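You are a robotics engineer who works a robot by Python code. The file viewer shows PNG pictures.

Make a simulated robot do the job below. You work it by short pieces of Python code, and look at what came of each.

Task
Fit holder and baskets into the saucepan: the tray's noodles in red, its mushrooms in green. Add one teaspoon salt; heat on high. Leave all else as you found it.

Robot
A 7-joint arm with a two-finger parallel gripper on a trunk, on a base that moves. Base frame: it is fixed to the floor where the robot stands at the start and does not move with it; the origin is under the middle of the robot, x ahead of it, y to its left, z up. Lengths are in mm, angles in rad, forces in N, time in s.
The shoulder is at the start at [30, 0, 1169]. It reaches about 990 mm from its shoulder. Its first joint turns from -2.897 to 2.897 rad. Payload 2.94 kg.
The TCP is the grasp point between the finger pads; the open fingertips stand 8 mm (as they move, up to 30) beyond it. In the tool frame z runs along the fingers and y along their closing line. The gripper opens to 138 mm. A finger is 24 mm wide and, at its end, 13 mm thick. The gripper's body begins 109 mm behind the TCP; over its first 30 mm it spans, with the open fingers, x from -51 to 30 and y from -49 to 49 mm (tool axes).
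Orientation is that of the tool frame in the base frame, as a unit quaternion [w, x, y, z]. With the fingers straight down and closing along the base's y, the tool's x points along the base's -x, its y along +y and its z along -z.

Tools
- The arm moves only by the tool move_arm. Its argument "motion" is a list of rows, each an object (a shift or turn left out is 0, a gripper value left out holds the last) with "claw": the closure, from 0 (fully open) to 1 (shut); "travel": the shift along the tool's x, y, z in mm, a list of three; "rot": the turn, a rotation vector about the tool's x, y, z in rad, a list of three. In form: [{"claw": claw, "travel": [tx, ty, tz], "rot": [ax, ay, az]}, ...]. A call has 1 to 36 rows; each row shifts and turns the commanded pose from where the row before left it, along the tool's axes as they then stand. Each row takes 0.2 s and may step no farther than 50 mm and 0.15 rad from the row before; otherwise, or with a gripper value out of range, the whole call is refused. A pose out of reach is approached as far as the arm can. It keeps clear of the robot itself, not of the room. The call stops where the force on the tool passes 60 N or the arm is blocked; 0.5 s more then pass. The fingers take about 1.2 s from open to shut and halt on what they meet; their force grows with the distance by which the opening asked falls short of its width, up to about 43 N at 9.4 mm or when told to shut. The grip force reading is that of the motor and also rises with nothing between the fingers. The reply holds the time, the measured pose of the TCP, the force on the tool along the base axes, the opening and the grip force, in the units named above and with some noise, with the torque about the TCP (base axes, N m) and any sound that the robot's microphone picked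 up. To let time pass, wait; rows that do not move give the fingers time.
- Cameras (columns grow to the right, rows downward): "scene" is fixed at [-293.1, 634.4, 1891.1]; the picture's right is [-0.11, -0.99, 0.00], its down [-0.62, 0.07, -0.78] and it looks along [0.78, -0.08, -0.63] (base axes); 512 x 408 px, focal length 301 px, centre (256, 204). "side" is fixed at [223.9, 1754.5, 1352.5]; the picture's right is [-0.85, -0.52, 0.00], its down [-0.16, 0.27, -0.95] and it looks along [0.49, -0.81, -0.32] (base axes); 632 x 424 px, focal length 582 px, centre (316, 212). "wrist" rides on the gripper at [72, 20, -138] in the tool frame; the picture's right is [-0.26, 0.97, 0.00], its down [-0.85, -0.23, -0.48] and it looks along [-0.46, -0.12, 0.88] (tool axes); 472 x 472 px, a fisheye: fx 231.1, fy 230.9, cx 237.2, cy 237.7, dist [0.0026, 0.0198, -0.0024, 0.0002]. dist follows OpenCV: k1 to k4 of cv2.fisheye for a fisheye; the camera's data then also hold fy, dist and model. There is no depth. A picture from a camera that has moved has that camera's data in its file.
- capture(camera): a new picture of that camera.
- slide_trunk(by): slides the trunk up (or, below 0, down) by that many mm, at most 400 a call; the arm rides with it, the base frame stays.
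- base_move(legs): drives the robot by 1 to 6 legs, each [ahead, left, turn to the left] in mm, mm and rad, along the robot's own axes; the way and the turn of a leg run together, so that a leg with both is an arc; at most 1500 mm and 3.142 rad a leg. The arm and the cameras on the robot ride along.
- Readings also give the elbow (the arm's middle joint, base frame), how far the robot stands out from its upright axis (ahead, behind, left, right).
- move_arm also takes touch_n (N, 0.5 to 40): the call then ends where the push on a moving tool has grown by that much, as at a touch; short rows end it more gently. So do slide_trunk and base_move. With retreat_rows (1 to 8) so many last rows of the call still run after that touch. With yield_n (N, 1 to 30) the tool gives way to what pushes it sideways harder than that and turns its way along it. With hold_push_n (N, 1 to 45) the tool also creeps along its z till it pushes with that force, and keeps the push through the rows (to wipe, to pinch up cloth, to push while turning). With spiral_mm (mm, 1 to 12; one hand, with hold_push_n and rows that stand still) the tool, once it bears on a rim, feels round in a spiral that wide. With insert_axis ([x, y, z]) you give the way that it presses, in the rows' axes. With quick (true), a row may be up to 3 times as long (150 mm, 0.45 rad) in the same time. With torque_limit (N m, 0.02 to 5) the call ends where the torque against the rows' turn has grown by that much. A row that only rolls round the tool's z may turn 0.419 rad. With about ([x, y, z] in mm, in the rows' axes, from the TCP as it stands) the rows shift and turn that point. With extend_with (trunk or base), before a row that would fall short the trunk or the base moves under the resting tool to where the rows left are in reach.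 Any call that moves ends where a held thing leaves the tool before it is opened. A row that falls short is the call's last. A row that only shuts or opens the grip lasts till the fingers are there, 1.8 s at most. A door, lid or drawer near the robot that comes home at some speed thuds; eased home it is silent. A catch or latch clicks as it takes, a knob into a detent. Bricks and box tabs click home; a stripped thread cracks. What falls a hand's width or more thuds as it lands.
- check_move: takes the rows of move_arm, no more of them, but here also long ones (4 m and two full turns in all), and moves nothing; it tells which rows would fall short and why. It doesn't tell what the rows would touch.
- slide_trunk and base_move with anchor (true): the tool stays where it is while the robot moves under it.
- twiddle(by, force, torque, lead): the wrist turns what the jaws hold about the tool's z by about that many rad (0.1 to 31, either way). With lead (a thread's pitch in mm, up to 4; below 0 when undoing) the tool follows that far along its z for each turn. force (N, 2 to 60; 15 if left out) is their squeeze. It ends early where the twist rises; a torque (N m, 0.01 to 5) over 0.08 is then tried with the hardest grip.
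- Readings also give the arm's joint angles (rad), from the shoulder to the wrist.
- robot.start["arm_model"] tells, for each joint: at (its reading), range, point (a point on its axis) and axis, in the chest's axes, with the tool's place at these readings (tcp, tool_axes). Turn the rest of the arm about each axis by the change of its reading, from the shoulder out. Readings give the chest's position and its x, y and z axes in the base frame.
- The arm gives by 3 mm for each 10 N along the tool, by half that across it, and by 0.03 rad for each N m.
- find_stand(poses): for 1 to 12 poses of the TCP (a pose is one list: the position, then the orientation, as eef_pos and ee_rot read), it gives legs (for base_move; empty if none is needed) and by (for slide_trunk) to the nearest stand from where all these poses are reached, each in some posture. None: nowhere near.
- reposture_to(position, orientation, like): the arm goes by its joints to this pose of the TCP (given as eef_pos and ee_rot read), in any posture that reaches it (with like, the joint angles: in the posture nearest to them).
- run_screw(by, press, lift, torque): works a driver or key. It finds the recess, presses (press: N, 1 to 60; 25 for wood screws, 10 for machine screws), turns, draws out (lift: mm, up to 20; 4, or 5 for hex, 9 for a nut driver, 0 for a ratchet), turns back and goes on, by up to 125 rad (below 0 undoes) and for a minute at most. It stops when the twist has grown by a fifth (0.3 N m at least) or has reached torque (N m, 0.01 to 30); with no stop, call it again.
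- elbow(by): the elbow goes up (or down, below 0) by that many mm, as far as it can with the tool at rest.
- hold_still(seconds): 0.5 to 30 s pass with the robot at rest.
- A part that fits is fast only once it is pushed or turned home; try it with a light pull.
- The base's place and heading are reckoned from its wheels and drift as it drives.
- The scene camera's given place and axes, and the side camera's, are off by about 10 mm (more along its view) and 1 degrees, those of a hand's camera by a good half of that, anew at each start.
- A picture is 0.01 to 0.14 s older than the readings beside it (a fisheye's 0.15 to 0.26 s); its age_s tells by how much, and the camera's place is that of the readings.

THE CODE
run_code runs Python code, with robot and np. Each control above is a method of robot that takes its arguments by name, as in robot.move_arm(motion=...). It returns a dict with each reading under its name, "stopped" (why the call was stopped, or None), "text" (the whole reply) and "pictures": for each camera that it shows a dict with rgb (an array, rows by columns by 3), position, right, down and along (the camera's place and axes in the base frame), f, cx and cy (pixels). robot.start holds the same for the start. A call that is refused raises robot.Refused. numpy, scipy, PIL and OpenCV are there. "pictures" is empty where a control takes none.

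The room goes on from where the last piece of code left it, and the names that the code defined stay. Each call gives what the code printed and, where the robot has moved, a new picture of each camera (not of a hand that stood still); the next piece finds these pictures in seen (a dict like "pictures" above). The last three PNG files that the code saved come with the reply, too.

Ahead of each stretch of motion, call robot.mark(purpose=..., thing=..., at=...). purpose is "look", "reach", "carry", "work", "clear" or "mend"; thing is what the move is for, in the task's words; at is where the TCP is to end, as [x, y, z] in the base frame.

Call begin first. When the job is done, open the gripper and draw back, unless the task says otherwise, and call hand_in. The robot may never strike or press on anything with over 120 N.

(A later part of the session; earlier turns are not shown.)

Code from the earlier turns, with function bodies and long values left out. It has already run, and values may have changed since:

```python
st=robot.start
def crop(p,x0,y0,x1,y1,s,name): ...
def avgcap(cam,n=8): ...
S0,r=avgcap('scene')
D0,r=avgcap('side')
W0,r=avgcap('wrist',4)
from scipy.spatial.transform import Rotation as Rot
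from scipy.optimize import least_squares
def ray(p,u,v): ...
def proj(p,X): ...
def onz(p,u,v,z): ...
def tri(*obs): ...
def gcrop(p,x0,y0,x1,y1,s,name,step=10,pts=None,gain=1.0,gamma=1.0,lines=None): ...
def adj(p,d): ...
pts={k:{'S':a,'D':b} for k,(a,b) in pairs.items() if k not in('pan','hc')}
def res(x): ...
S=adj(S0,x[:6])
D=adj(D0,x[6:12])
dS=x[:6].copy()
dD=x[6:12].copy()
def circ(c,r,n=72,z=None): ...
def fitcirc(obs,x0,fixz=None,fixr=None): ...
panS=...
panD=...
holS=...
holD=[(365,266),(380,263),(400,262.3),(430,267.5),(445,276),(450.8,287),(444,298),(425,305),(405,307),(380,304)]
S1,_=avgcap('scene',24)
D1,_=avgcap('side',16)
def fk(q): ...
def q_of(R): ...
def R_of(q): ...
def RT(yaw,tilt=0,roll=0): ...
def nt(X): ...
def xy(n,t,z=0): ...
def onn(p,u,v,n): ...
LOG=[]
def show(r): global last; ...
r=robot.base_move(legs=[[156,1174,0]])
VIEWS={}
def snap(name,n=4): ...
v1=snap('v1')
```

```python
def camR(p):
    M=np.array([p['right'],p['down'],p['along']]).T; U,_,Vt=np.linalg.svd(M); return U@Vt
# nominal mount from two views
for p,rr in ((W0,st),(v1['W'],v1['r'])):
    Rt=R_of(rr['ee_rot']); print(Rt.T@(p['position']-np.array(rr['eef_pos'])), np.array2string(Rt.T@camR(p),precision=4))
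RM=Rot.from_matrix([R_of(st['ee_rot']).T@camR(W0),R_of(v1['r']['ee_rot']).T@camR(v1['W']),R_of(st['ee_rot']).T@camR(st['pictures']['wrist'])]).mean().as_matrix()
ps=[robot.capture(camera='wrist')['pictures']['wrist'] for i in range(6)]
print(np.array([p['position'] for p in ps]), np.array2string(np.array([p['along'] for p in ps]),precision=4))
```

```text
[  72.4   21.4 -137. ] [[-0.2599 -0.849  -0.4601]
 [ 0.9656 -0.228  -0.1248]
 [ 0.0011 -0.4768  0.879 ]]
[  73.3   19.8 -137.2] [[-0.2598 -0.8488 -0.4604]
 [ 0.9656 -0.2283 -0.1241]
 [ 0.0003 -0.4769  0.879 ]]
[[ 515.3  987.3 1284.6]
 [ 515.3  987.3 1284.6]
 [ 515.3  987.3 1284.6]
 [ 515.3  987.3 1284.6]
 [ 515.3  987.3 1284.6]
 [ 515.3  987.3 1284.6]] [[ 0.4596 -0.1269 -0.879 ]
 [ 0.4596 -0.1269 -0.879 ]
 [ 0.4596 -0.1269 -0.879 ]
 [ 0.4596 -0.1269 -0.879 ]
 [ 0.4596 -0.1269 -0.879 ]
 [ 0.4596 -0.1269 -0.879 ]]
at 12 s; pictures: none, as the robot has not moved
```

```python
PM=np.array([72.3,20.2,-137.6])
def toolpose(v):
    Rt=camR(v['W'])@RM.T
    Rt=Rot.from_matrix([Rt,Rt,R_of(v['r']['ee_rot'])]).mean().as_matrix()
    p=(v['W']['position']-Rt@PM+np.array(v['r']['eef_pos']))/2
    return p,Rt
def wcam(p,Rt,dW,base=None):
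    q=dict(W0 if base is None else base); M=Rt@Rot.from_rotvec(dW[3:6]).as_matrix()@RM
    q['position']=p+Rt@(PM+dW[:3]); q['right'],q['down'],q['along']=M[:,0],M[:,1],M[:,2]; return q
WP={k:{c:uv for c,uv in d.items() if c!='W'} for k,d in pts.items() if k!='drain'}
for k,uv in {'gtop':(306.6,185.3),'rtop':(101.6,231),'knob':(202.6,149.6),'grim':(315.3,166.3),'rrim':(134,229),'m1':(295,113.5),'m2':(296.5,200.3),'nest':(130.5,167),'jarlid':(170.5,334)}.items(): WP[k]['v1']=uv
WP['barN']={'S':(152,280.5),'D':(439.3,293.3),'v1':(200.7,126)}
WP['barF']={'S':(157.8,252.8),'v1':(225,211.5)}
WP['m1'].pop('D');WP['m2'].pop('D')
# tool points: (sx,sy,k)
TPW=[((1,1,0),(324.8,191.5)),((-1,1,0),(327.8,221.8)),((1,1,1),(345.2,208.5)),((-1,1,1),(345.3,242.2)),((1,1,2),(349.7,213.5)),((-1,1,2),(350.2,247.3)),((1,1,3),(380.5,241.5)),
((1,-1,0),(143.7,234.8)),((-1,-1,0),(155.8,259.3)),((1,-1,1),(124.8,259)),((-1,-1,1),(141.8,284.3)),((-1,-1,2),(138,290.7)),((1,-1,2),(121.7,264)),((-1,-1,3),(120.3,326.5))]
TPF=[('v1','D',(1,-1,0),(416.7,156)),('v1','D',(-1,-1,0),(402.7,154.8)),('v1','D',(1,-1,1),(417.7,135.5)),('v1','D',(-1,-1,1),(403.7,134.7)),('v1','D',(1,-1,3),(419,109.8)),('v1','D',(-1,-1,3),(405,109.2)),
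('v1','S',(1,1,0),(113.7,231.3)),('v1','S',(1,-1,0),(153,229.5))]
def runBA(verbose=True):
    global S,D,dW,XP,tp_
    vs=sorted({c for d in WP.values() for c in d if c not in('S','D')}|{t[0] for t in TPF})
    TP={k:toolpose(VIEWS[k]) for k in vs}
    names=list(WP)
    def cams(x):
        C={'S':adj(S0,x[:6]),'D':adj(D0,x[6:12])};T={}
        for i,k in enumerate(vs):
            e=x[23+6*i:29+6*i]; p,Rt=TP[k]; T[k]=(p+e[:3],Rot.from_rotvec(e[3:]).as_matrix()@Rt)
            C[k]=wcam(*T[k],x[12:18],VIEWS[k]['W'])
        return C,T
    n0=23+6*len(vs)
    x0=np.zeros(n0);x0[:6]=dS;x0[6:12]=dD;x0[18:23]=[11.5,8,-22,-26,-60]
    C,_=cams(x0)
    X0=np.array([tri(*[(C[c],*uv) for c,uv in WP[n].items()])[0] for n in names])
    def tpt(x,s): return np.array([s[0]*x[18],s[1]*68.9,x[19+s[2]]])
    def res(x):
        C,T=cams(x);X=x[n0:].reshape(-1,3);r=[]
        for n,P_ in zip(names,X):
            for c,uv in WP[n].items(): r+=list((proj(C[c],P_)-uv)/(0.4 if c=='S' else 0.6))
        Wt=wcam(np.zeros(3),np.eye(3),x[12:18])
        for s,uv in TPW: r+=list((proj(Wt,tpt(x,s))-uv)/0.7)
        for k,c,s,uv in TPF: r+=list((proj(C[c],T[k][0]+T[k][1]@tpt(x,s))-uv)/0.7)
        r+=list(x[0:3]/12)+list(x[3:6]/0.02)+list(x[6:9]/12)+list(x[9:12]/0.02)+list(x[12:15]/5)+list(x[15:18]/0.009)+[(x[18]-11.5)/1,(x[19]-8)/0.7]
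        r+=list(x[23:n0]/np.tile([0.5,0.5,0.5,0.001,0.001,0.001],len(vs)))
        return np.array(r)
    sol=least_squares(res,np.r_[x0,X0.ravel()],x_scale='jac',loss='soft_l1');x=sol.x
    C,T=cams(x);S,D=C['S'],C['D'];dW=x[12:18].copy();tp_=x[18:23]
    XP=dict(zip(names,x[n0:].reshape(-1,3)))
    for k in vs: VIEWS[k]['C']=C[k];VIEWS[k]['T']=T[k]
    sd=np.sqrt(np.diag(np.linalg.inv(sol.jac.T@sol.jac)))
    for i in range(3): print(x[6*i:6*i+3],np.array2string(np.degrees(x[6*i+3:6*i+6]),precision=2),'+-',sd[6*i:6*i+3],np.array2string(np.degrees(sd[6*i+3:6*i+6]),precision=2))
    print('pads',tp_,'rms',np.sqrt(np.mean(sol.fun**2)))
    if verbose:
        for i,n in enumerate(names): print(n,XP[n],'+-',sd[n0+3*i:n0+3*i+3],{c:list((proj(C[c],XP[n])-uv).round(1).tolist()) for c,uv in WP[n].items()})
        Wt=wcam(np.zeros(3),np.eye(3),dW); print(np.array([proj(Wt,tpt(x,s))-uv for s,uv in TPW]).T)
        print(np.array([proj(C[c],T[k][0]+T[k][1]@tpt(x,s))-uv for k,c,s,uv in TPF]).T)
runBA()
```

```text
[ 32.9 -10.1   3.8] [-0.88 -0.37 -0.11] +- [10.5  9.8  8.7] [0.4  0.39 0.36]
[ -1.2 -12.2   3. ] [0.46 0.19 1.4 ] +- [5.7 8.6 7.2] [0.42 0.34 0.31]
[-4.4  1.2 -2.6] [ 0.34  0.29 -0.49] +- [0.6 1.1 1.1] [0.32 0.31 0.23]
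pads [ 11.4   8.1 -25.1 -31.8 -64.2] rms 0.6323122766455425
gtop [ 594.7 1039.8 1064.8] +- [1.2 1.  2.1] {'S': [-0.2, -0.3], 'D': [-0.2, 0.0], 'v1': [-0.2, -0.2]}
rtop [ 585.1  797.2 1063.4] +- [1.3 2.2 2.3] {'S': [-0.1, -0.2], 'D': [0.2, 0.3], 'v1': [-0.0, 0.1]}
knob [541.5 930.7 963.1] +- [1.4 1.4 2.8] {'S': [0.0, -0.1], 'D': [-0.1, 0.0], 'v1': [-0.1, -0.1]}
grim [ 595.7 1072.9  993.1] +- [1.6 1.4 2.7] {'S': [0.2, 0.2], 'D': [0.1, -0.1], 'v1': [0.2, 0.1]}
rrim [618.2 797.7 992.8] +- [1.7 2.4 2.8] {'S': [0.1, 0.0], 'D': [-0.1, -0.1], 'v1': [0.1, -0.1]}
m1 [ 523.2 1071.4  943.7] +- [1.7 1.6 4.2] {'S': [0.1, -0.0], 'v1': [0.1, -0.1]}
nest [530.8 804.8 939.5] +- [1.7 2.3 3.2] {'S': [0.1, 0.1], 'D': [-0.6, -0.1], 'v1': [-0.1, -0.4]}
m2 [ 657.7 1047.7  941.4] +- [3.1 1.9 5.4] {'S': [-0.2, 0.1], 'v1': [-0.1, 0.1]}
jarlid [ 832.   769.7 1017.5] +- [3.9 3.4 3.5] {'S': [-0.2, -0.3], 'D': [0.2, 0.8], 'v1': [-0.2, 0.3]}
mill [ 995.8  779.9 1088.7] +- [5.7 4.  3.6] {'S': [-0.1, -0.3], 'D': [0.1, 0.2]}
redcap [1004.   588.  1091.9] +- [6.2 5.6 4.5] {'S': [-0.0, -0.1], 'D': [0.0, 0.1]}
timer [743.3 102.7 969.2] +- [ 6.3 10.7  7.9] {'S': [-0.0, -0.4], 'D': [0.3, 0.4]}
salt [1011.9  856.1  987.9] +- [6.2 3.8 4.2] {'S': [-0.0, -0.1], 'D': [0.1, 0.1]}
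spoonbowl [702.9 189.1 921.7] +- [5.5 9.3 7.3] {'S': [0.0, 0.2], 'D': [-0.1, -0.2]}
kettleknob [ 898.2  190.5 1143.7] +- [6.8 9.7 6.4] {'S': [0.0, 0.1], 'D': [-0.1, -0.1]}
sinkc [503.    9.2 917.1] +- [ 5.7 11.5  8.7] {'S': [0.0, 0.3], 'D': [-0.2, -0.3]}
spout [ 752.2 -266.3 1109.6] +- [ 8.8 17.4  9.9] {'S': [-0.0, -0.2], 'D': [0.2, 0.3]}
sillL [1051.6 1085.8 1182.1] +- [6.6 3.1 3.2] {'S': [0.1, 0.6], 'D': [-0.1, -0.3]}
sillR [ 991.9  -82.2 1180.7] +- [ 9.7 14.4  9. ] {'S': [0.1, 0.7], 'D': [-0.3, -0.7]}
stain [655.6  72.6 912.6] +- [ 5.9 10.9  8.3] {'S': [-0.0, -0.1], 'D': [0.1, 0.1]}
barN [508.8 932.9 931.4] +- [1.7 1.5 3.2] {'S': [-0.1, 0.3], 'D': [0.4, -0.1], 'v1': [0.2, 0.6]}
barF [650.5 930.5 935.3] +- [2.6 1.8 4.5] {'S': [-0.1, 0.1], 'v1': [-0.1, 0.1]}
[[ 0.8  0.6 -0.5  0.6 -0.2 -0.  -1.6 -0.2 -0.7  1.5 -0.5  0.1  0.4  0.2]
 [-0.4 -1.7 -0.1 -0.1 -0.6  0.4  0.5 -0.1 -0.4 -0.8  0.6  0.5  0.1  0.7]]
[[-0.4  0.4 -0.3  0.4 -0.2  0.3  0.3  0.3]
 [ 0.2 -0.4 -0.  -0.8  0.7 -0.   0.1 -0.4]]
at 12 s; pictures: none, as the robot has not moved
```

```python
from scipy.ndimage import map_coordinates, gaussian_filter1d
def edgepts(p,P3,w=2.5,sign=0,thr=6,chan=None):
    "subpixel edges along a projected closed curve; sign=+1: brighter outward"
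    a=p['rgb'].astype(float); g=a.mean(2) if chan is None else a@np.array(chan,float)
    q=proj(p,P3);c=q.mean(0);out=[]
    for i in range(len(q)):
        t=q[(i+1)%len(q)]-q[i-1];n=np.array([t[1],-t[0]]);n/=np.linalg.norm(n)
        if n@(q[i]-c)<0:n=-n
        s=np.arange(-w-1,w+1.01,0.1);pp=q[i]+s[:,None]*n
        pr=map_coordinates(g,[pp[:,1],pp[:,0]],order=1,mode='nearest');d=gaussian_filter1d(pr,6,order=1,mode='nearest')*10
        d=np.abs(d) if sign==0 else d*sign
        k=10+np.argmax(d[10:-10])
        if d[k]>thr and 10<k<len(s)-11: out.append(pp[k])
    return np.array(out)
C1=v1['C']; S['rgb']=S1['rgb'];D['rgb']=D1['rgb']
zt=931.5
c=onz(C1,214,169,zt)
e=edgepts(C1,circ(c,85.5,60),3.5,-1); print('holder outer',fitcirc([(C1,e),(S,holS),(D,holD)],[*c,85.5]))
ee=[e]
for uv in ((190.7,177),(236.5,165)):
    c=onz(C1,*uv,zt); e=edgepts(C1,circ(c,33.5,40),2.5,1); ee.append(e); print('ring inner',fitcirc([(C1,e)],[*c,33.5],fixz=zt))
e=edgepts(C1,circ(XP['grim'],37,40),2.5,0,chan=[-1,2,-1]);ee.append(e); print('green outer',fitcirc([(C1,e)],[*XP['grim'],37],fixz=992))
e=edgepts(C1,circ(XP['grim'],30,40),2.5,1,chan=[-1,2,-1]);ee.append(e); print('green inner',fitcirc([(C1,e)],[*XP['grim'],30],fixz=993))
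panW=[(401,305),(409,311.7),(420,309.5),(433,301.8),(447,288),(454,275),(457.5,262),(453,250.5),(444,248.5),(433,252),(425,257.5)]
print('pan',fitcirc([(S,panS),(D,panD),(C1,panW)],[879,1310,1001,85]))
def vert(p,uv,xy_):
    "point of the ray nearest to the vertical through xy_: (z, lateral offset)"
    o,d=ray(p,*uv); s=((np.array(xy_[:2])-o[:2])@d[:2])/(d[:2]@d[:2]); X=o+s*d; return round(X[2],1),round(float(np.linalg.norm(X[:2]-xy_[:2])),1)
print('knob',[vert(D,uv,XP['knob']) for uv in ((416.7,275),(427.3,275),(422,282),(421,288))])
print('green body',[vert(D,uv,XP['grim']) for uv in ((327,290),(371.5,290),(328.5,319),(368.8,319),(349,321))])
print('green handle',[vert(D,uv,XP['gtop']) for uv in ((357.3,238),(366.7,238),(361.6,252.5))])
print('m1',[vert(D,uv,XP['m1']) for uv in ((381.7,325),(408,325),(395,316.5),(394.5,336),(388,335))])
print('nest',[vert(D,uv,XP['nest']) for uv in ((442.5,258),(468.5,258),(456,248.5),(455,267.5))])
gcrop(C1,90,80,350,260,5.4,'a.png',step=0,pts=np.vstack(ee))
```

```text
holder outer (array([581.7, 930.2, 930.2,  84.2]), np.float64(0.2906981876963598))
ring inner (array([580.2, 892.5, 931.5,  32.3]), np.float64(0.13456048000784768))
ring inner (array([581.6, 968.7, 931.5,  32.5]), np.float64(0.09754191017955409))
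green outer (array([ 597.2, 1073.8,  993.1,   36.7]), np.float64(0.2410900477668867))
green inner (array([ 596.4, 1073.9,  993.1,   29.6]), np.float64(0.21114746053714709))
pan (array([ 876.6, 1315.8, 1001.5,   83.6]), np.float64(0.4665397529569495))
knob [(np.float64(953.3), 8.2), (np.float64(954.8), 8.6), (np.float64(941.7), 0.9), (np.float64(930.8), 0.0)]
green body [(np.float64(972.4), 32.2), (np.float64(974.3), 32.4), (np.float64(924.7), 29.7), (np.float64(926.6), 29.8), (np.float64(921.7), 0.7)]
green handle [(np.float64(1042.9), 6.5), (np.float64(1043.3), 7.2), (np.float64(1020.2), 0.3)]
m1 [(np.float64(935.4), 17.1), (np.float64(938.6), 19.6), (np.float64(950.3), 1.0), (np.float64(919.1), 1.6), (np.float64(919.9), 7.6)]
nest [(np.float64(938.1), 21.6), (np.float64(942.9), 23.2), (np.float64(958.6), 0.4), (np.float64(921.9), 1.4)]
at 12 s; pictures: a.png
```

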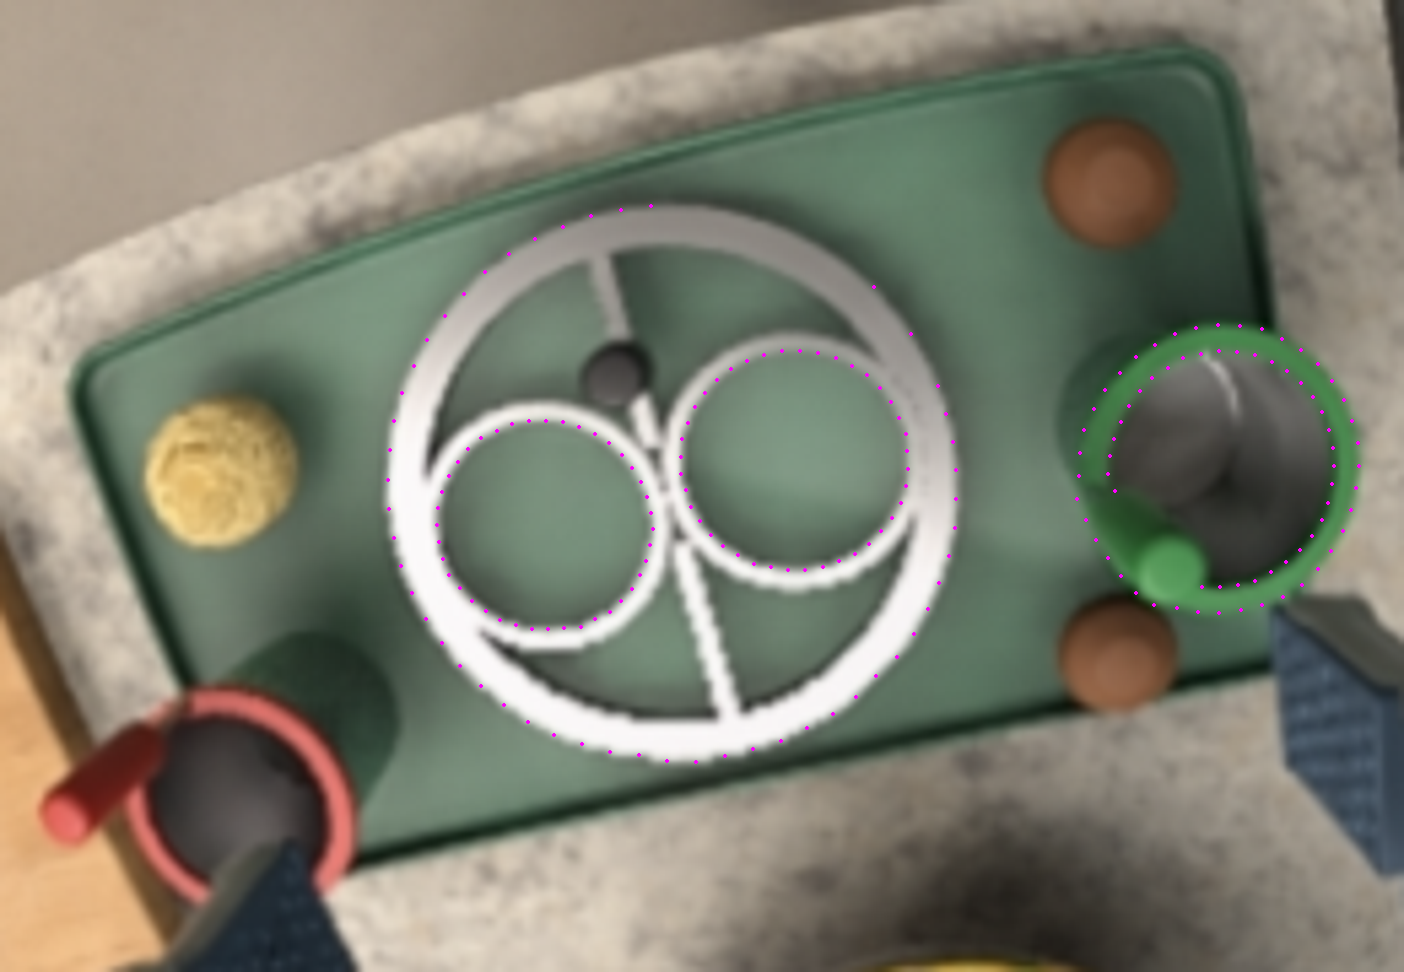

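```python
from scipy.spatial.transform import Slerp
def cur():
    w=robot.capture(camera='wrist')['pictures']['wrist']
    return toolpose({'W':w,'r':last})
CLAW=0.0
def plan(wps,v=42,w=0.13,blend=40,start=None,acc=16,claw0=None):
    """wps: list of (pos,R or None,claw or None). Returns rows and poses on a rounded, eased path."""
    p0,R0=cur() if start is None else start
    P=[np.array(p0,float)];Rs=[R0];Cl=[CLAW if claw0 is None else claw0]
    for wp in wps:
        P.append(np.array(wp[0],float));Rs.append(Rs[-1] if len(wp)<2 or wp[1] is None else wp[1]);Cl.append(Cl[-1] if len(wp)<3 or wp[2] is None else wp[2])
    P=np.array(P);RR=Rot.from_matrix(Rs)
    L=np.array([max(np.linalg.norm(P[i+1]-P[i]),(RR[i].inv()*RR[i+1]).magnitude()*v/w,1e-3) for i in range(len(P)-1)])
    s=np.r_[0,np.cumsum(L)];sl=Slerp(s,RR)
    lin=lambda u:(np.array([np.interp(u,s,P[:,k]) for k in range(3)]),sl(np.clip(u,0,s[-1])))
    def at(u):
        for i in range(1,len(P)-1):
            b=min(blend,L[i-1]/2,L[i]/2)
            if abs(u-s[i])<b:
                t=(u-s[i]+b)/(2*b);(a,Ra),(c,Rc)=lin(s[i]-b),lin(s[i]+b);ww=[(1-t)**2,2*t*(1-t),t*t]
                return ww[0]*a+ww[1]*P[i]+ww[2]*c,Rot.concatenate([Ra,RR[i],Rc]).mean(weights=ww)
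        return lin(u)
    n=1
    while True:
        st_=np.minimum(v,acc*np.minimum(np.arange(1,n+1),np.arange(n,0,-1))-acc*0.3)
        if st_.sum()>=s[-1]:break
        n+=1
    us=np.cumsum(st_)*s[-1]/st_.sum()
    rows=[];poses=[];pp,Rp=P[0],Rs[0]
    for u in us:
        p,Rn=at(u);Rn=Rn.as_matrix()
        rows.append({'claw':float(np.clip(np.interp(u,s,Cl),0,1)),'travel':(Rp.T@(p-pp)).tolist(),'rot':Rot.from_matrix(Rp.T@Rn).as_rotvec().tolist()})
        poses.append((p,Rn));pp,Rp=p,Rn
    return rows,poses
def go(wps,v=42,w=0.13,blend=40,acc=16,extra=(),check=True,start=None,**kw):
    global CLAW,AIM
    rows,poses=plan(wps,v,w,blend,acc=acc,start=start); rows+=list(extra)
    if check:
        c=robot.check_move(motion=rows[:36]); print(len(rows),'rows;',c['text'].replace('\n',' | ')[:300])
        if not okcheck(c): raise RuntimeError('not reachable')
    for i in range(0,len(rows),36):
        r=robot.move_arm(motion=rows[i:i+36],**kw)
        if r['stopped']:break
    CLAW=[x['claw'] for x in rows if 'claw' in x][-1]; AIM=poses[-1]
    show(r)
    extra_=[l for l in r['text'].split('\n') if l.split(':')[0] not in st]
    if extra_: print(extra_)
    p,R_=cur(); print('  err',p-poses[-1][0],np.array2string(np.degrees(Rot.from_matrix(R_@poses[-1][1].T).as_rotvec()),precision=2),'joints',r['joint angles'])
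    return r
def grip(c,n=1):
    global CLAW
    r=robot.move_arm(motion=[{'claw':c}]*n);CLAW=c;show(r)
    extra_=[l for l in r['text'].split('\n') if l.split(':')[0] not in st]
    if extra_: print(extra_)
    return r
cw=lambda wd:1-wd/138.
Rh=RT(0,10)
Gh=np.array([541.5,930.7,952.])-Rh[:,2]*17
rows,poses=plan([(Gh-Rh[:,2]*90,Rh,cw(50)),(Gh-Rh[:,2]*45,Rh,cw(45))])
c=robot.check_move(motion=rows);print(len(rows),c)
```

```text
7 {'stopped': None, 'text': 'every row is in reach', 'every row is in reach': '', 'pictures': {}}
at 12 s; pictures: scene, wrist, side
```

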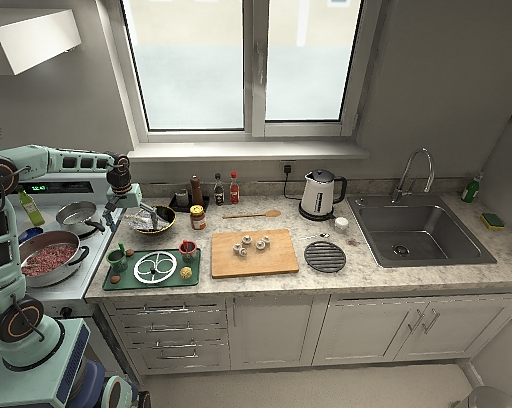

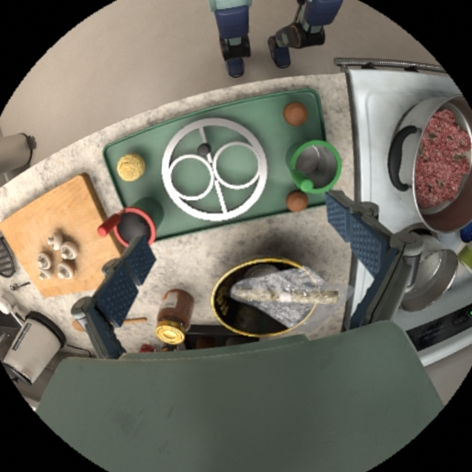

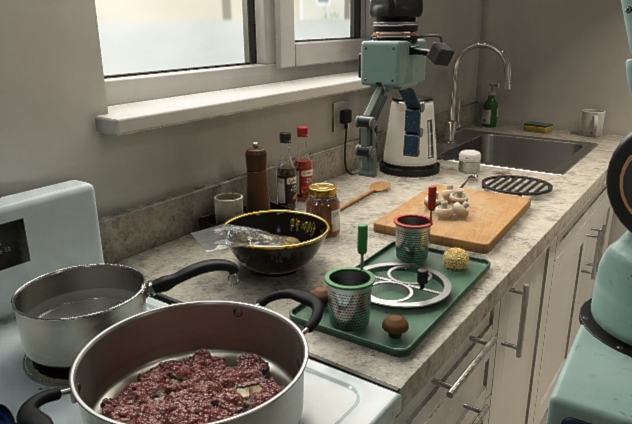

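```python
okcheck=lambda c:'every row is in reach' in c['text']
robot.mark(purpose='reach',thing='holder',at=Gh.round().tolist())
r=go([(Gh-Rh[:,2]*90,Rh,cw(50)),(Gh-Rh[:,2]*40,Rh,cw(45))])
v2=snap('v2')
def C_(v): return wcam(*toolpose(v),dW,v['W'])
C2=C_(v2)
gcrop(C2,60,100,420,370,3.8,'a.png',pts=np.vstack([proj(C2,circ([581.7,930.2,930.2],84.2)),proj(C2,circ(XP['knob'],8.5,12)),proj(C2,XP['barN'])]))
gcrop(v2['D'],380,190,490,310,9,'b.png')
```

```text
7 rows; every row is in reach
stopped: None | t 13.6 | pos [ 532.6  929.6 1007.7] nt [ 466.5  964.5 1007.7] | q [0.088, -0.001, 0.996, -0.001] | F [0.2, 0.0, 0.3] M [0.02, 0.02, 0.01] | w 45.6 gf 0.1
["joints allow a turn about the tool's z of: [4.712, -3.316]"]
  err [ 0.8 -0.8 -0.1] [-0.03 -0.05  0.01] joints [0.712, 0.33, 0.002, 2.231, 0.26, 0.461, -0.942]
at 14 s; pictures: scene, wrist, side, a.png, b.png
```

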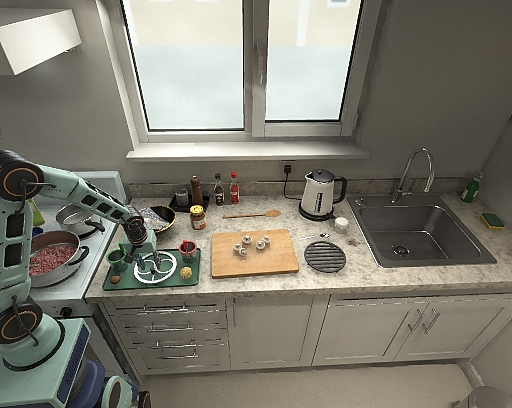

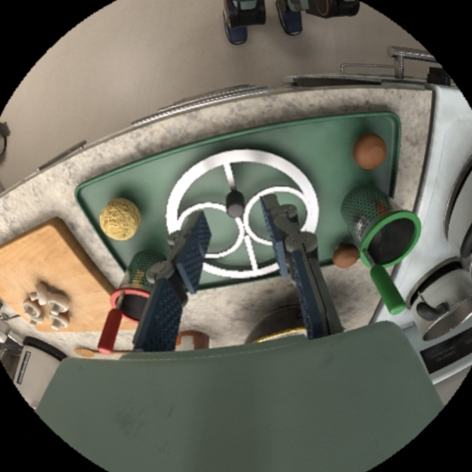

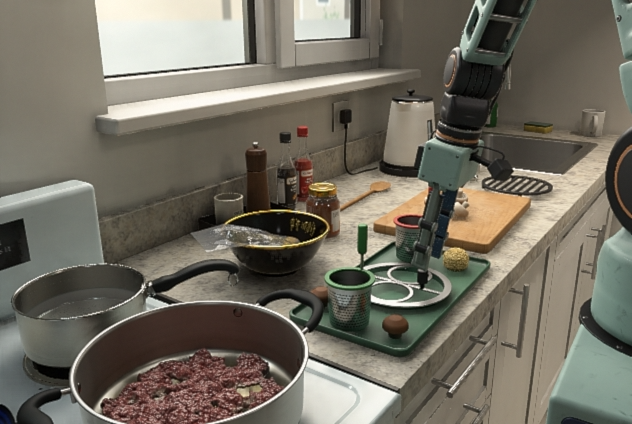

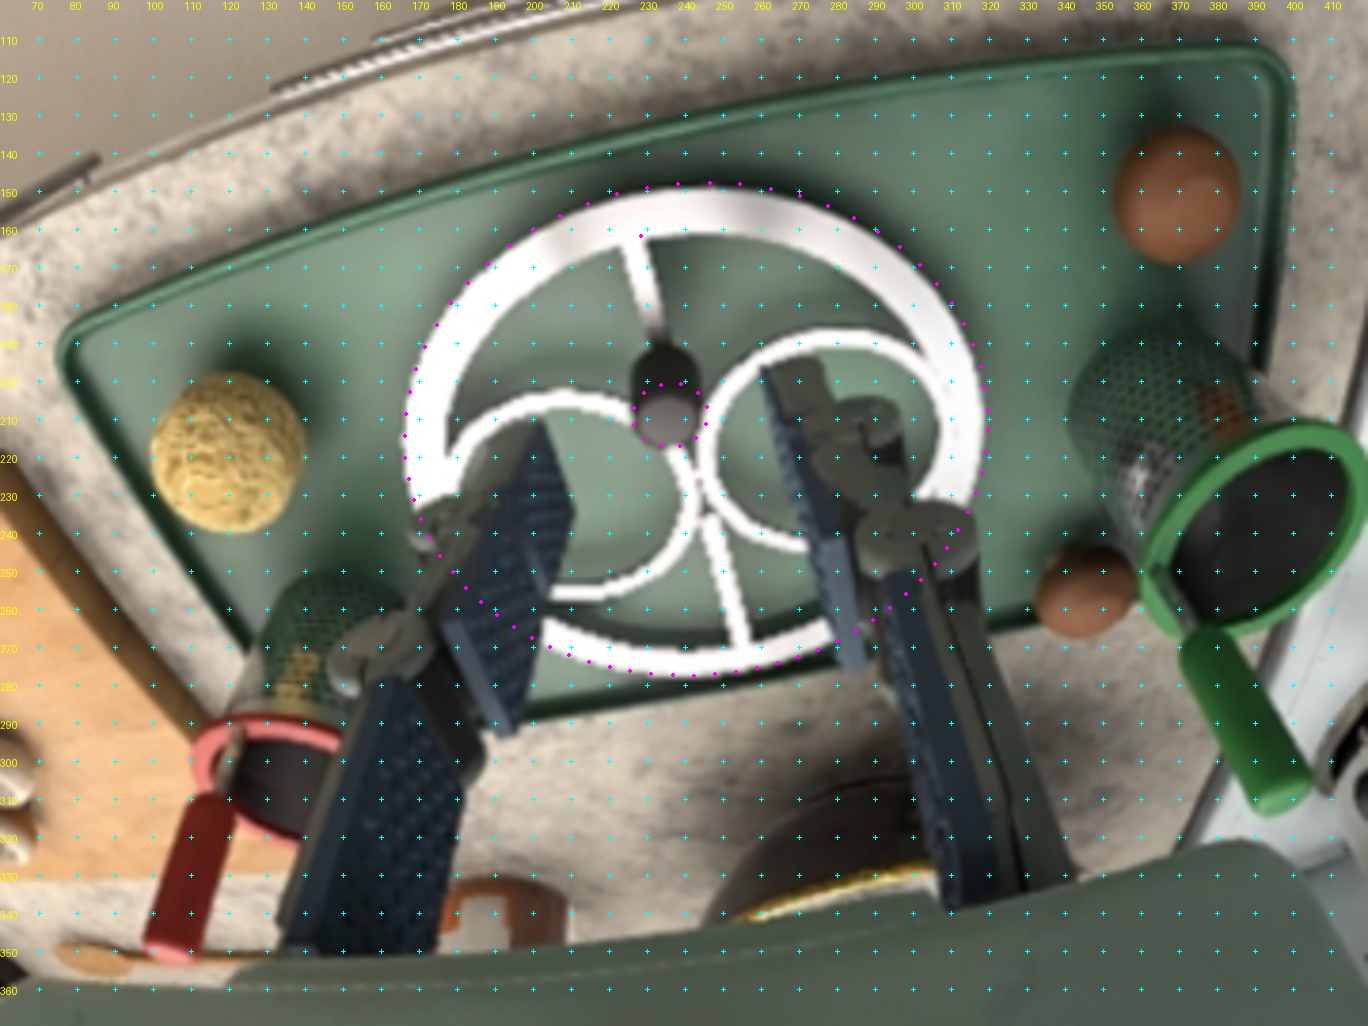

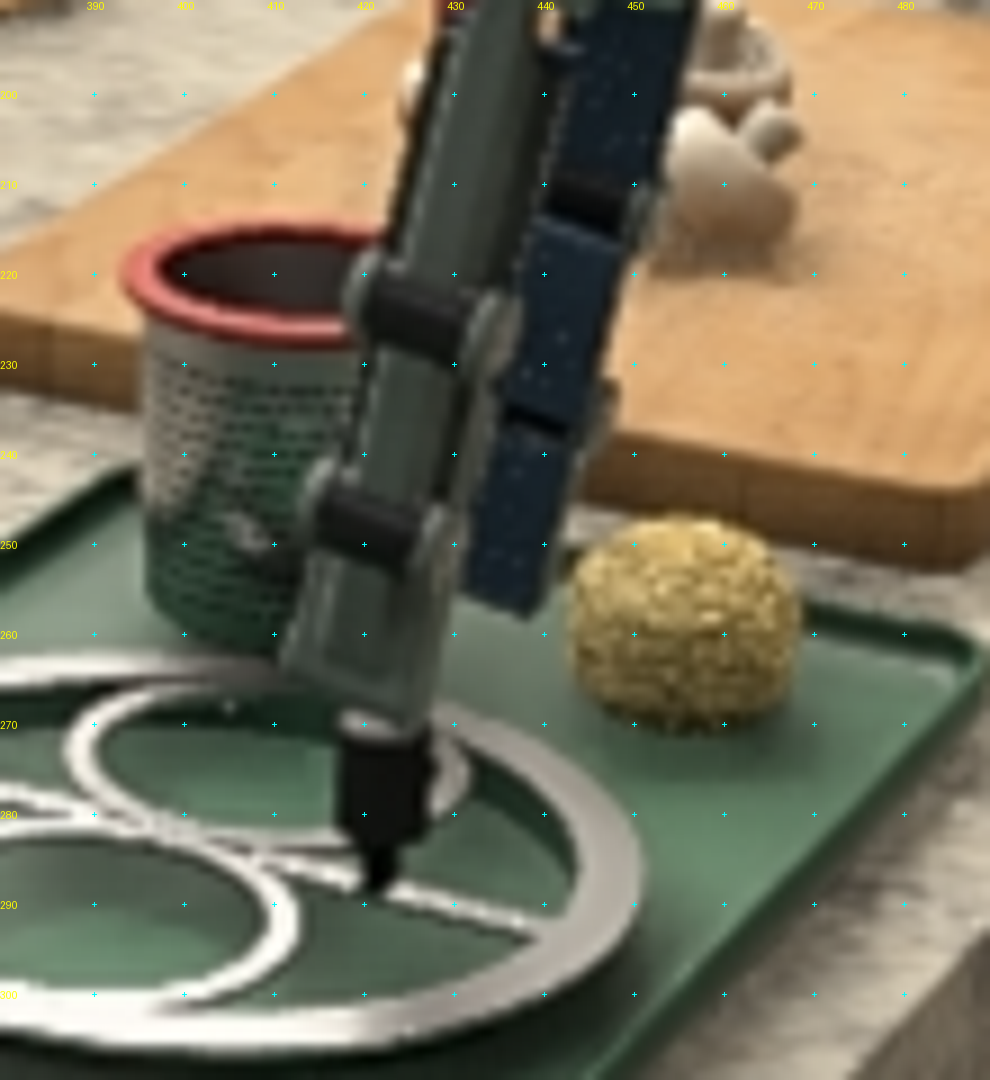

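```python
for k,uv in {'gtop':(397,309.7),'rtop':(104.6,349.7),'knob':(235.2,210),'grim':(390,238.8),'m1':(369.5,150.5),'nest':(119.8,218.5),'barN':(225.7,161.7),'barF':(255,269)}.items(): WP[k]['v2']=uv
runBA(False)
for k in ('knob','gtop','rtop','grim','rrim','m1','m2','nest','barN','barF'):print(k,XP[k])
Wt=wcam(np.zeros(3),np.eye(3),dW)
def ony(p,uv,y):
    o,d=ray(p,*uv);return o+d*(y-o[1])/d[1]
def onx(p,uv,x):
    o,d=ray(p,*uv);return o+d*(x-o[0])/d[0]
print(onx(Wt,(259.8,196),11.4),onx(Wt,(202.7,210.7),11.4),onx(Wt,(211,234.5),-11.4))
pT,RT2=VIEWS['v2']['T']
for uvW,uvD in (((202.7,210.7),(438.5,258.3)),((211,234.5),(431,255.3))): print(RT2.T@(tri((VIEWS['v2']['C'],*uvW),(D,*uvD))[0]-pT))
```

```text
[19.6 -7.2  6.6] [-1.27 -0.74 -0.22] +- [8.5 9.  8. ] [0.34 0.38 0.33]
[-5.9 -2.8 -1.5] [ 0.2  -0.15  1.41] +- [5.3 6.  5.9] [0.33 0.31 0.3 ]
[-3.7  2.  -2.3] [ 0.57 -0.09 -0.36] +- [0.6 1.  1.1] [0.29 0.27 0.22]
pads [ 11.4   8.  -25.3 -32.1 -64.4] rms 0.6964831681646655
knob [543.8 929.5 960.3]
gtop [ 596.8 1039.  1061.9]
rtop [ 586.6  795.1 1061.7]
grim [ 598.  1072.6  988.3]
rrim [620.4 794.7 990.6]
m1 [ 525.1 1071.8  935.7]
m2 [ 661.6 1047.1  936.7]
nest [532.5 802.1 936. ]
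barN [510.5 930.6 926.9]
barF [653.9 927.9 931.1]
[11.4 23.1 26.6] [ 11.4 -22.2  25. ] [-11.4 -22.9  27.6]
[ 11.1 -23.8  30.6]
[ -5.6 -22.8  28.3]
at 14 s; pictures: none, as the robot has not moved
```

```python
Gh=np.array([543.6,929.7,950.])-Rh[:,2]*17
robot.mark(purpose='reach',thing='holder',at=Gh.round().tolist())
r=go([(Gh,Rh,cw(32))],v=25,extra=[{'claw':1.0}])
v3=snap('v3');C3=C_(v3)
gcrop(C3,120,130,360,370,5,'a.png',pts=np.vstack([proj(C3,circ([583.5,929.3,928],84.5))]))
gcrop(v3['D'],360,210,490,320,8,'b.png')
```

```text
4 rows; every row is in reach
stopped: None | t 15.5 | pos [539.  928.9 965.4] nt [472.9 964.2 965.4] | q [0.087, -0.001, 0.996, 0.0] | F [-0.1, 0.8, -0.7] M [0.01, -0.04, 0.02] | w 18.0 gf 42.9
["joints allow a turn about the tool's z of: [4.712, -3.316]"]
  err [-1.2 -0.9 -0.6] [ 0.05 -0.    0.06] joints [0.73, 0.445, 0.033, 2.224, 0.291, 0.353, -0.974]
at 16 s; pictures: scene, wrist, side, a.png, b.png
```

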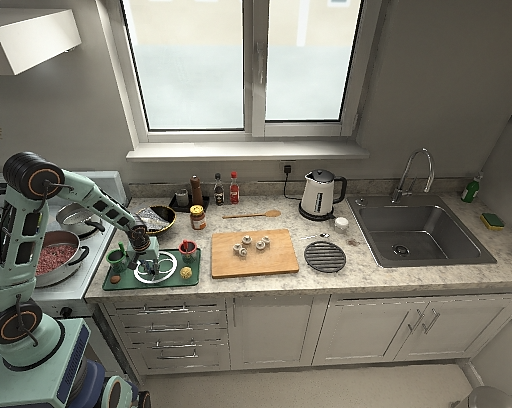

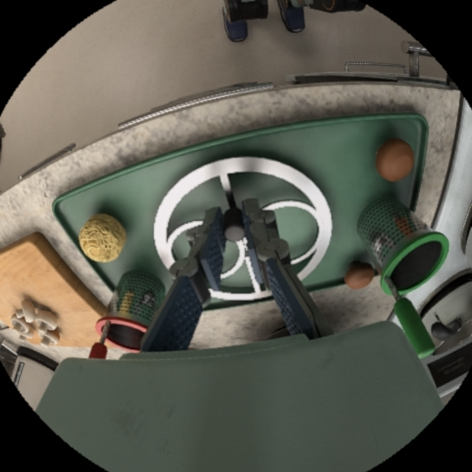

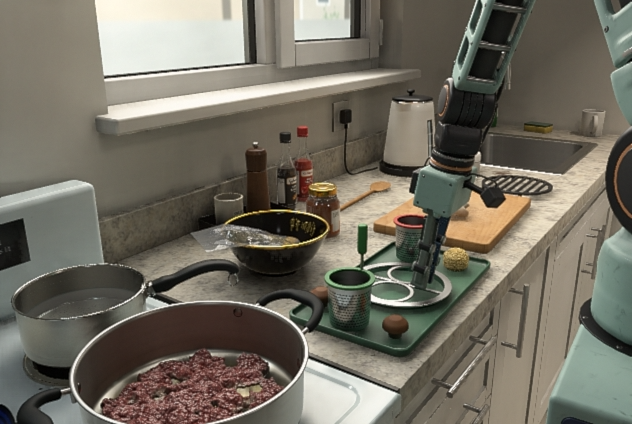

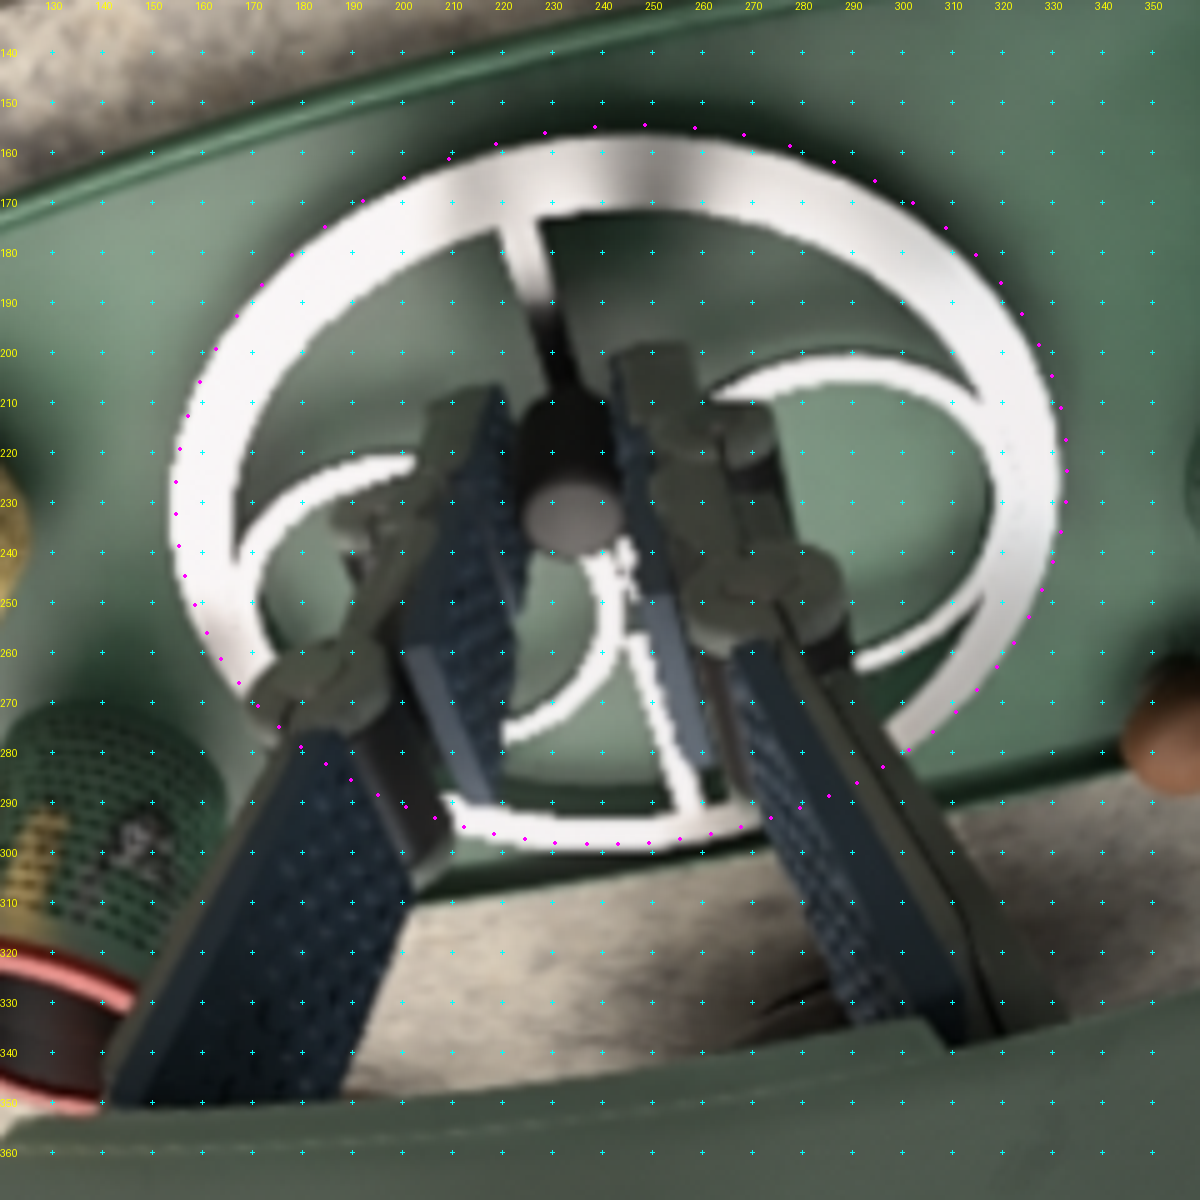

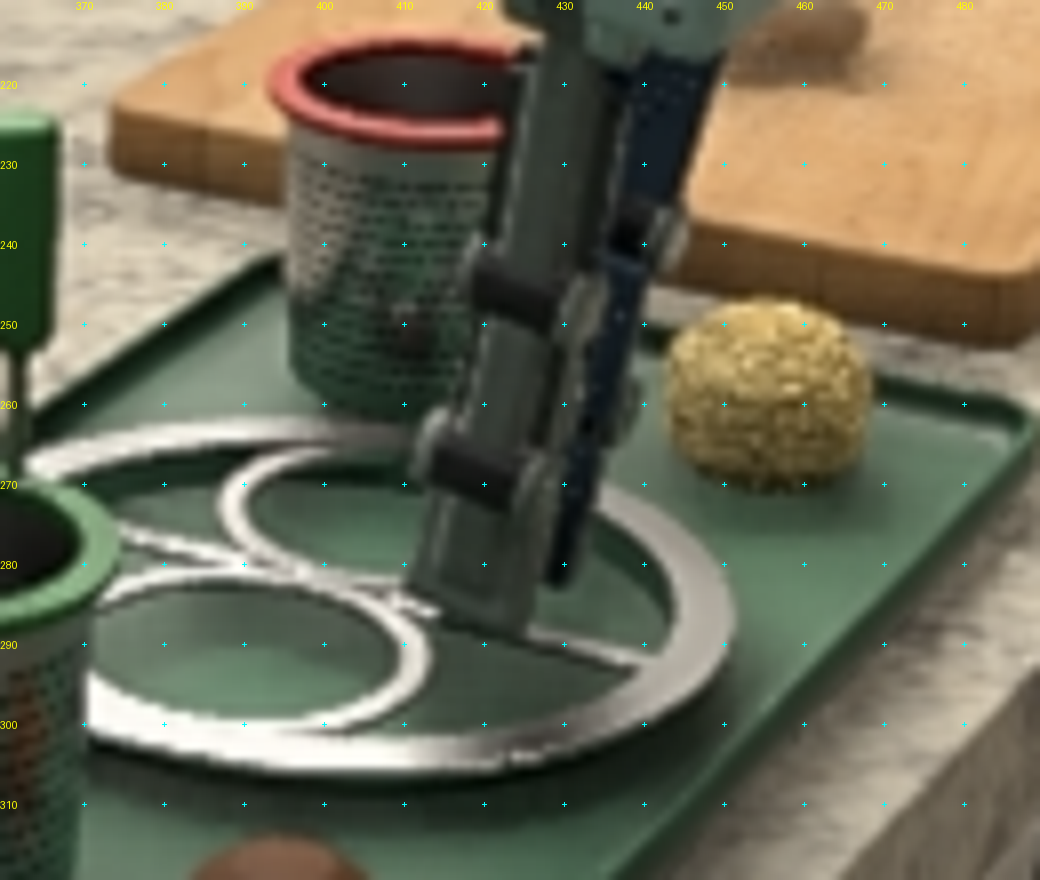

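```python
S['rgb']=S1['rgb'];D['rgb']=D1['rgb']
pan=fitcirc([(S,panS),(D,panD),(VIEWS['v1']['C'],panW)],[879,1310,1001,85]);print(pan);pan=pan[0]
p3,R3=toolpose(v3)
hc_t=R3.T@(np.array([584.8,928.7,928.])-p3)
Rp=RT(20,10)
Ph=np.array([pan[0],pan[1],pan[2]+2])-Rp@hc_t;print(Ph)
robot.mark(purpose='carry',thing='holder',at=Ph.round().tolist())
r=go([([553,925,1132],Rh),([690,1060,1150],RT(8,10)),(Ph+[0,0,75],Rp),(Ph+[0,0,32],Rp)],v=40,blend=45)
v4=snap('v4');C4=C_(v4)
p4,R4=toolpose(v4)
gcrop(C4,120,130,360,370,5,'a.png',pts=np.vstack([proj(C4,circ(pan,pan[3])),proj(C4,circ(p4+R4@hc_t,84.5,24))]))
gcrop(v4['D'],0,190,200,340,7,'b.png')
```

```text
(array([ 883.1, 1318. ,  997.9,   85. ]), np.float64(0.47932539446106714))
[ 840.4 1302.6 1038.1]
20 rows; every row is in reach
stopped: None | t 20.0 | pos [ 840.6 1302.8 1069.1] nt [ 747.7 1358.3 1069.1] | q [0.085, -0.173, 0.981, 0.016] | F [0.6, -0.2, -1.7] M [-0.05, 0.03, 0.04] | w 18.0 gf 43.3
["joints allow a turn about the tool's z of: [3.491, -3.316]"]
  err [-0.1  0.1 -0.4] [ 0.04  0.24 -0.13] joints [-0.096, 0.764, 0.166, 1.258, -0.108, 0.96, -0.091]
at 20 s; pictures: scene, wrist, side, a.png, b.png
```

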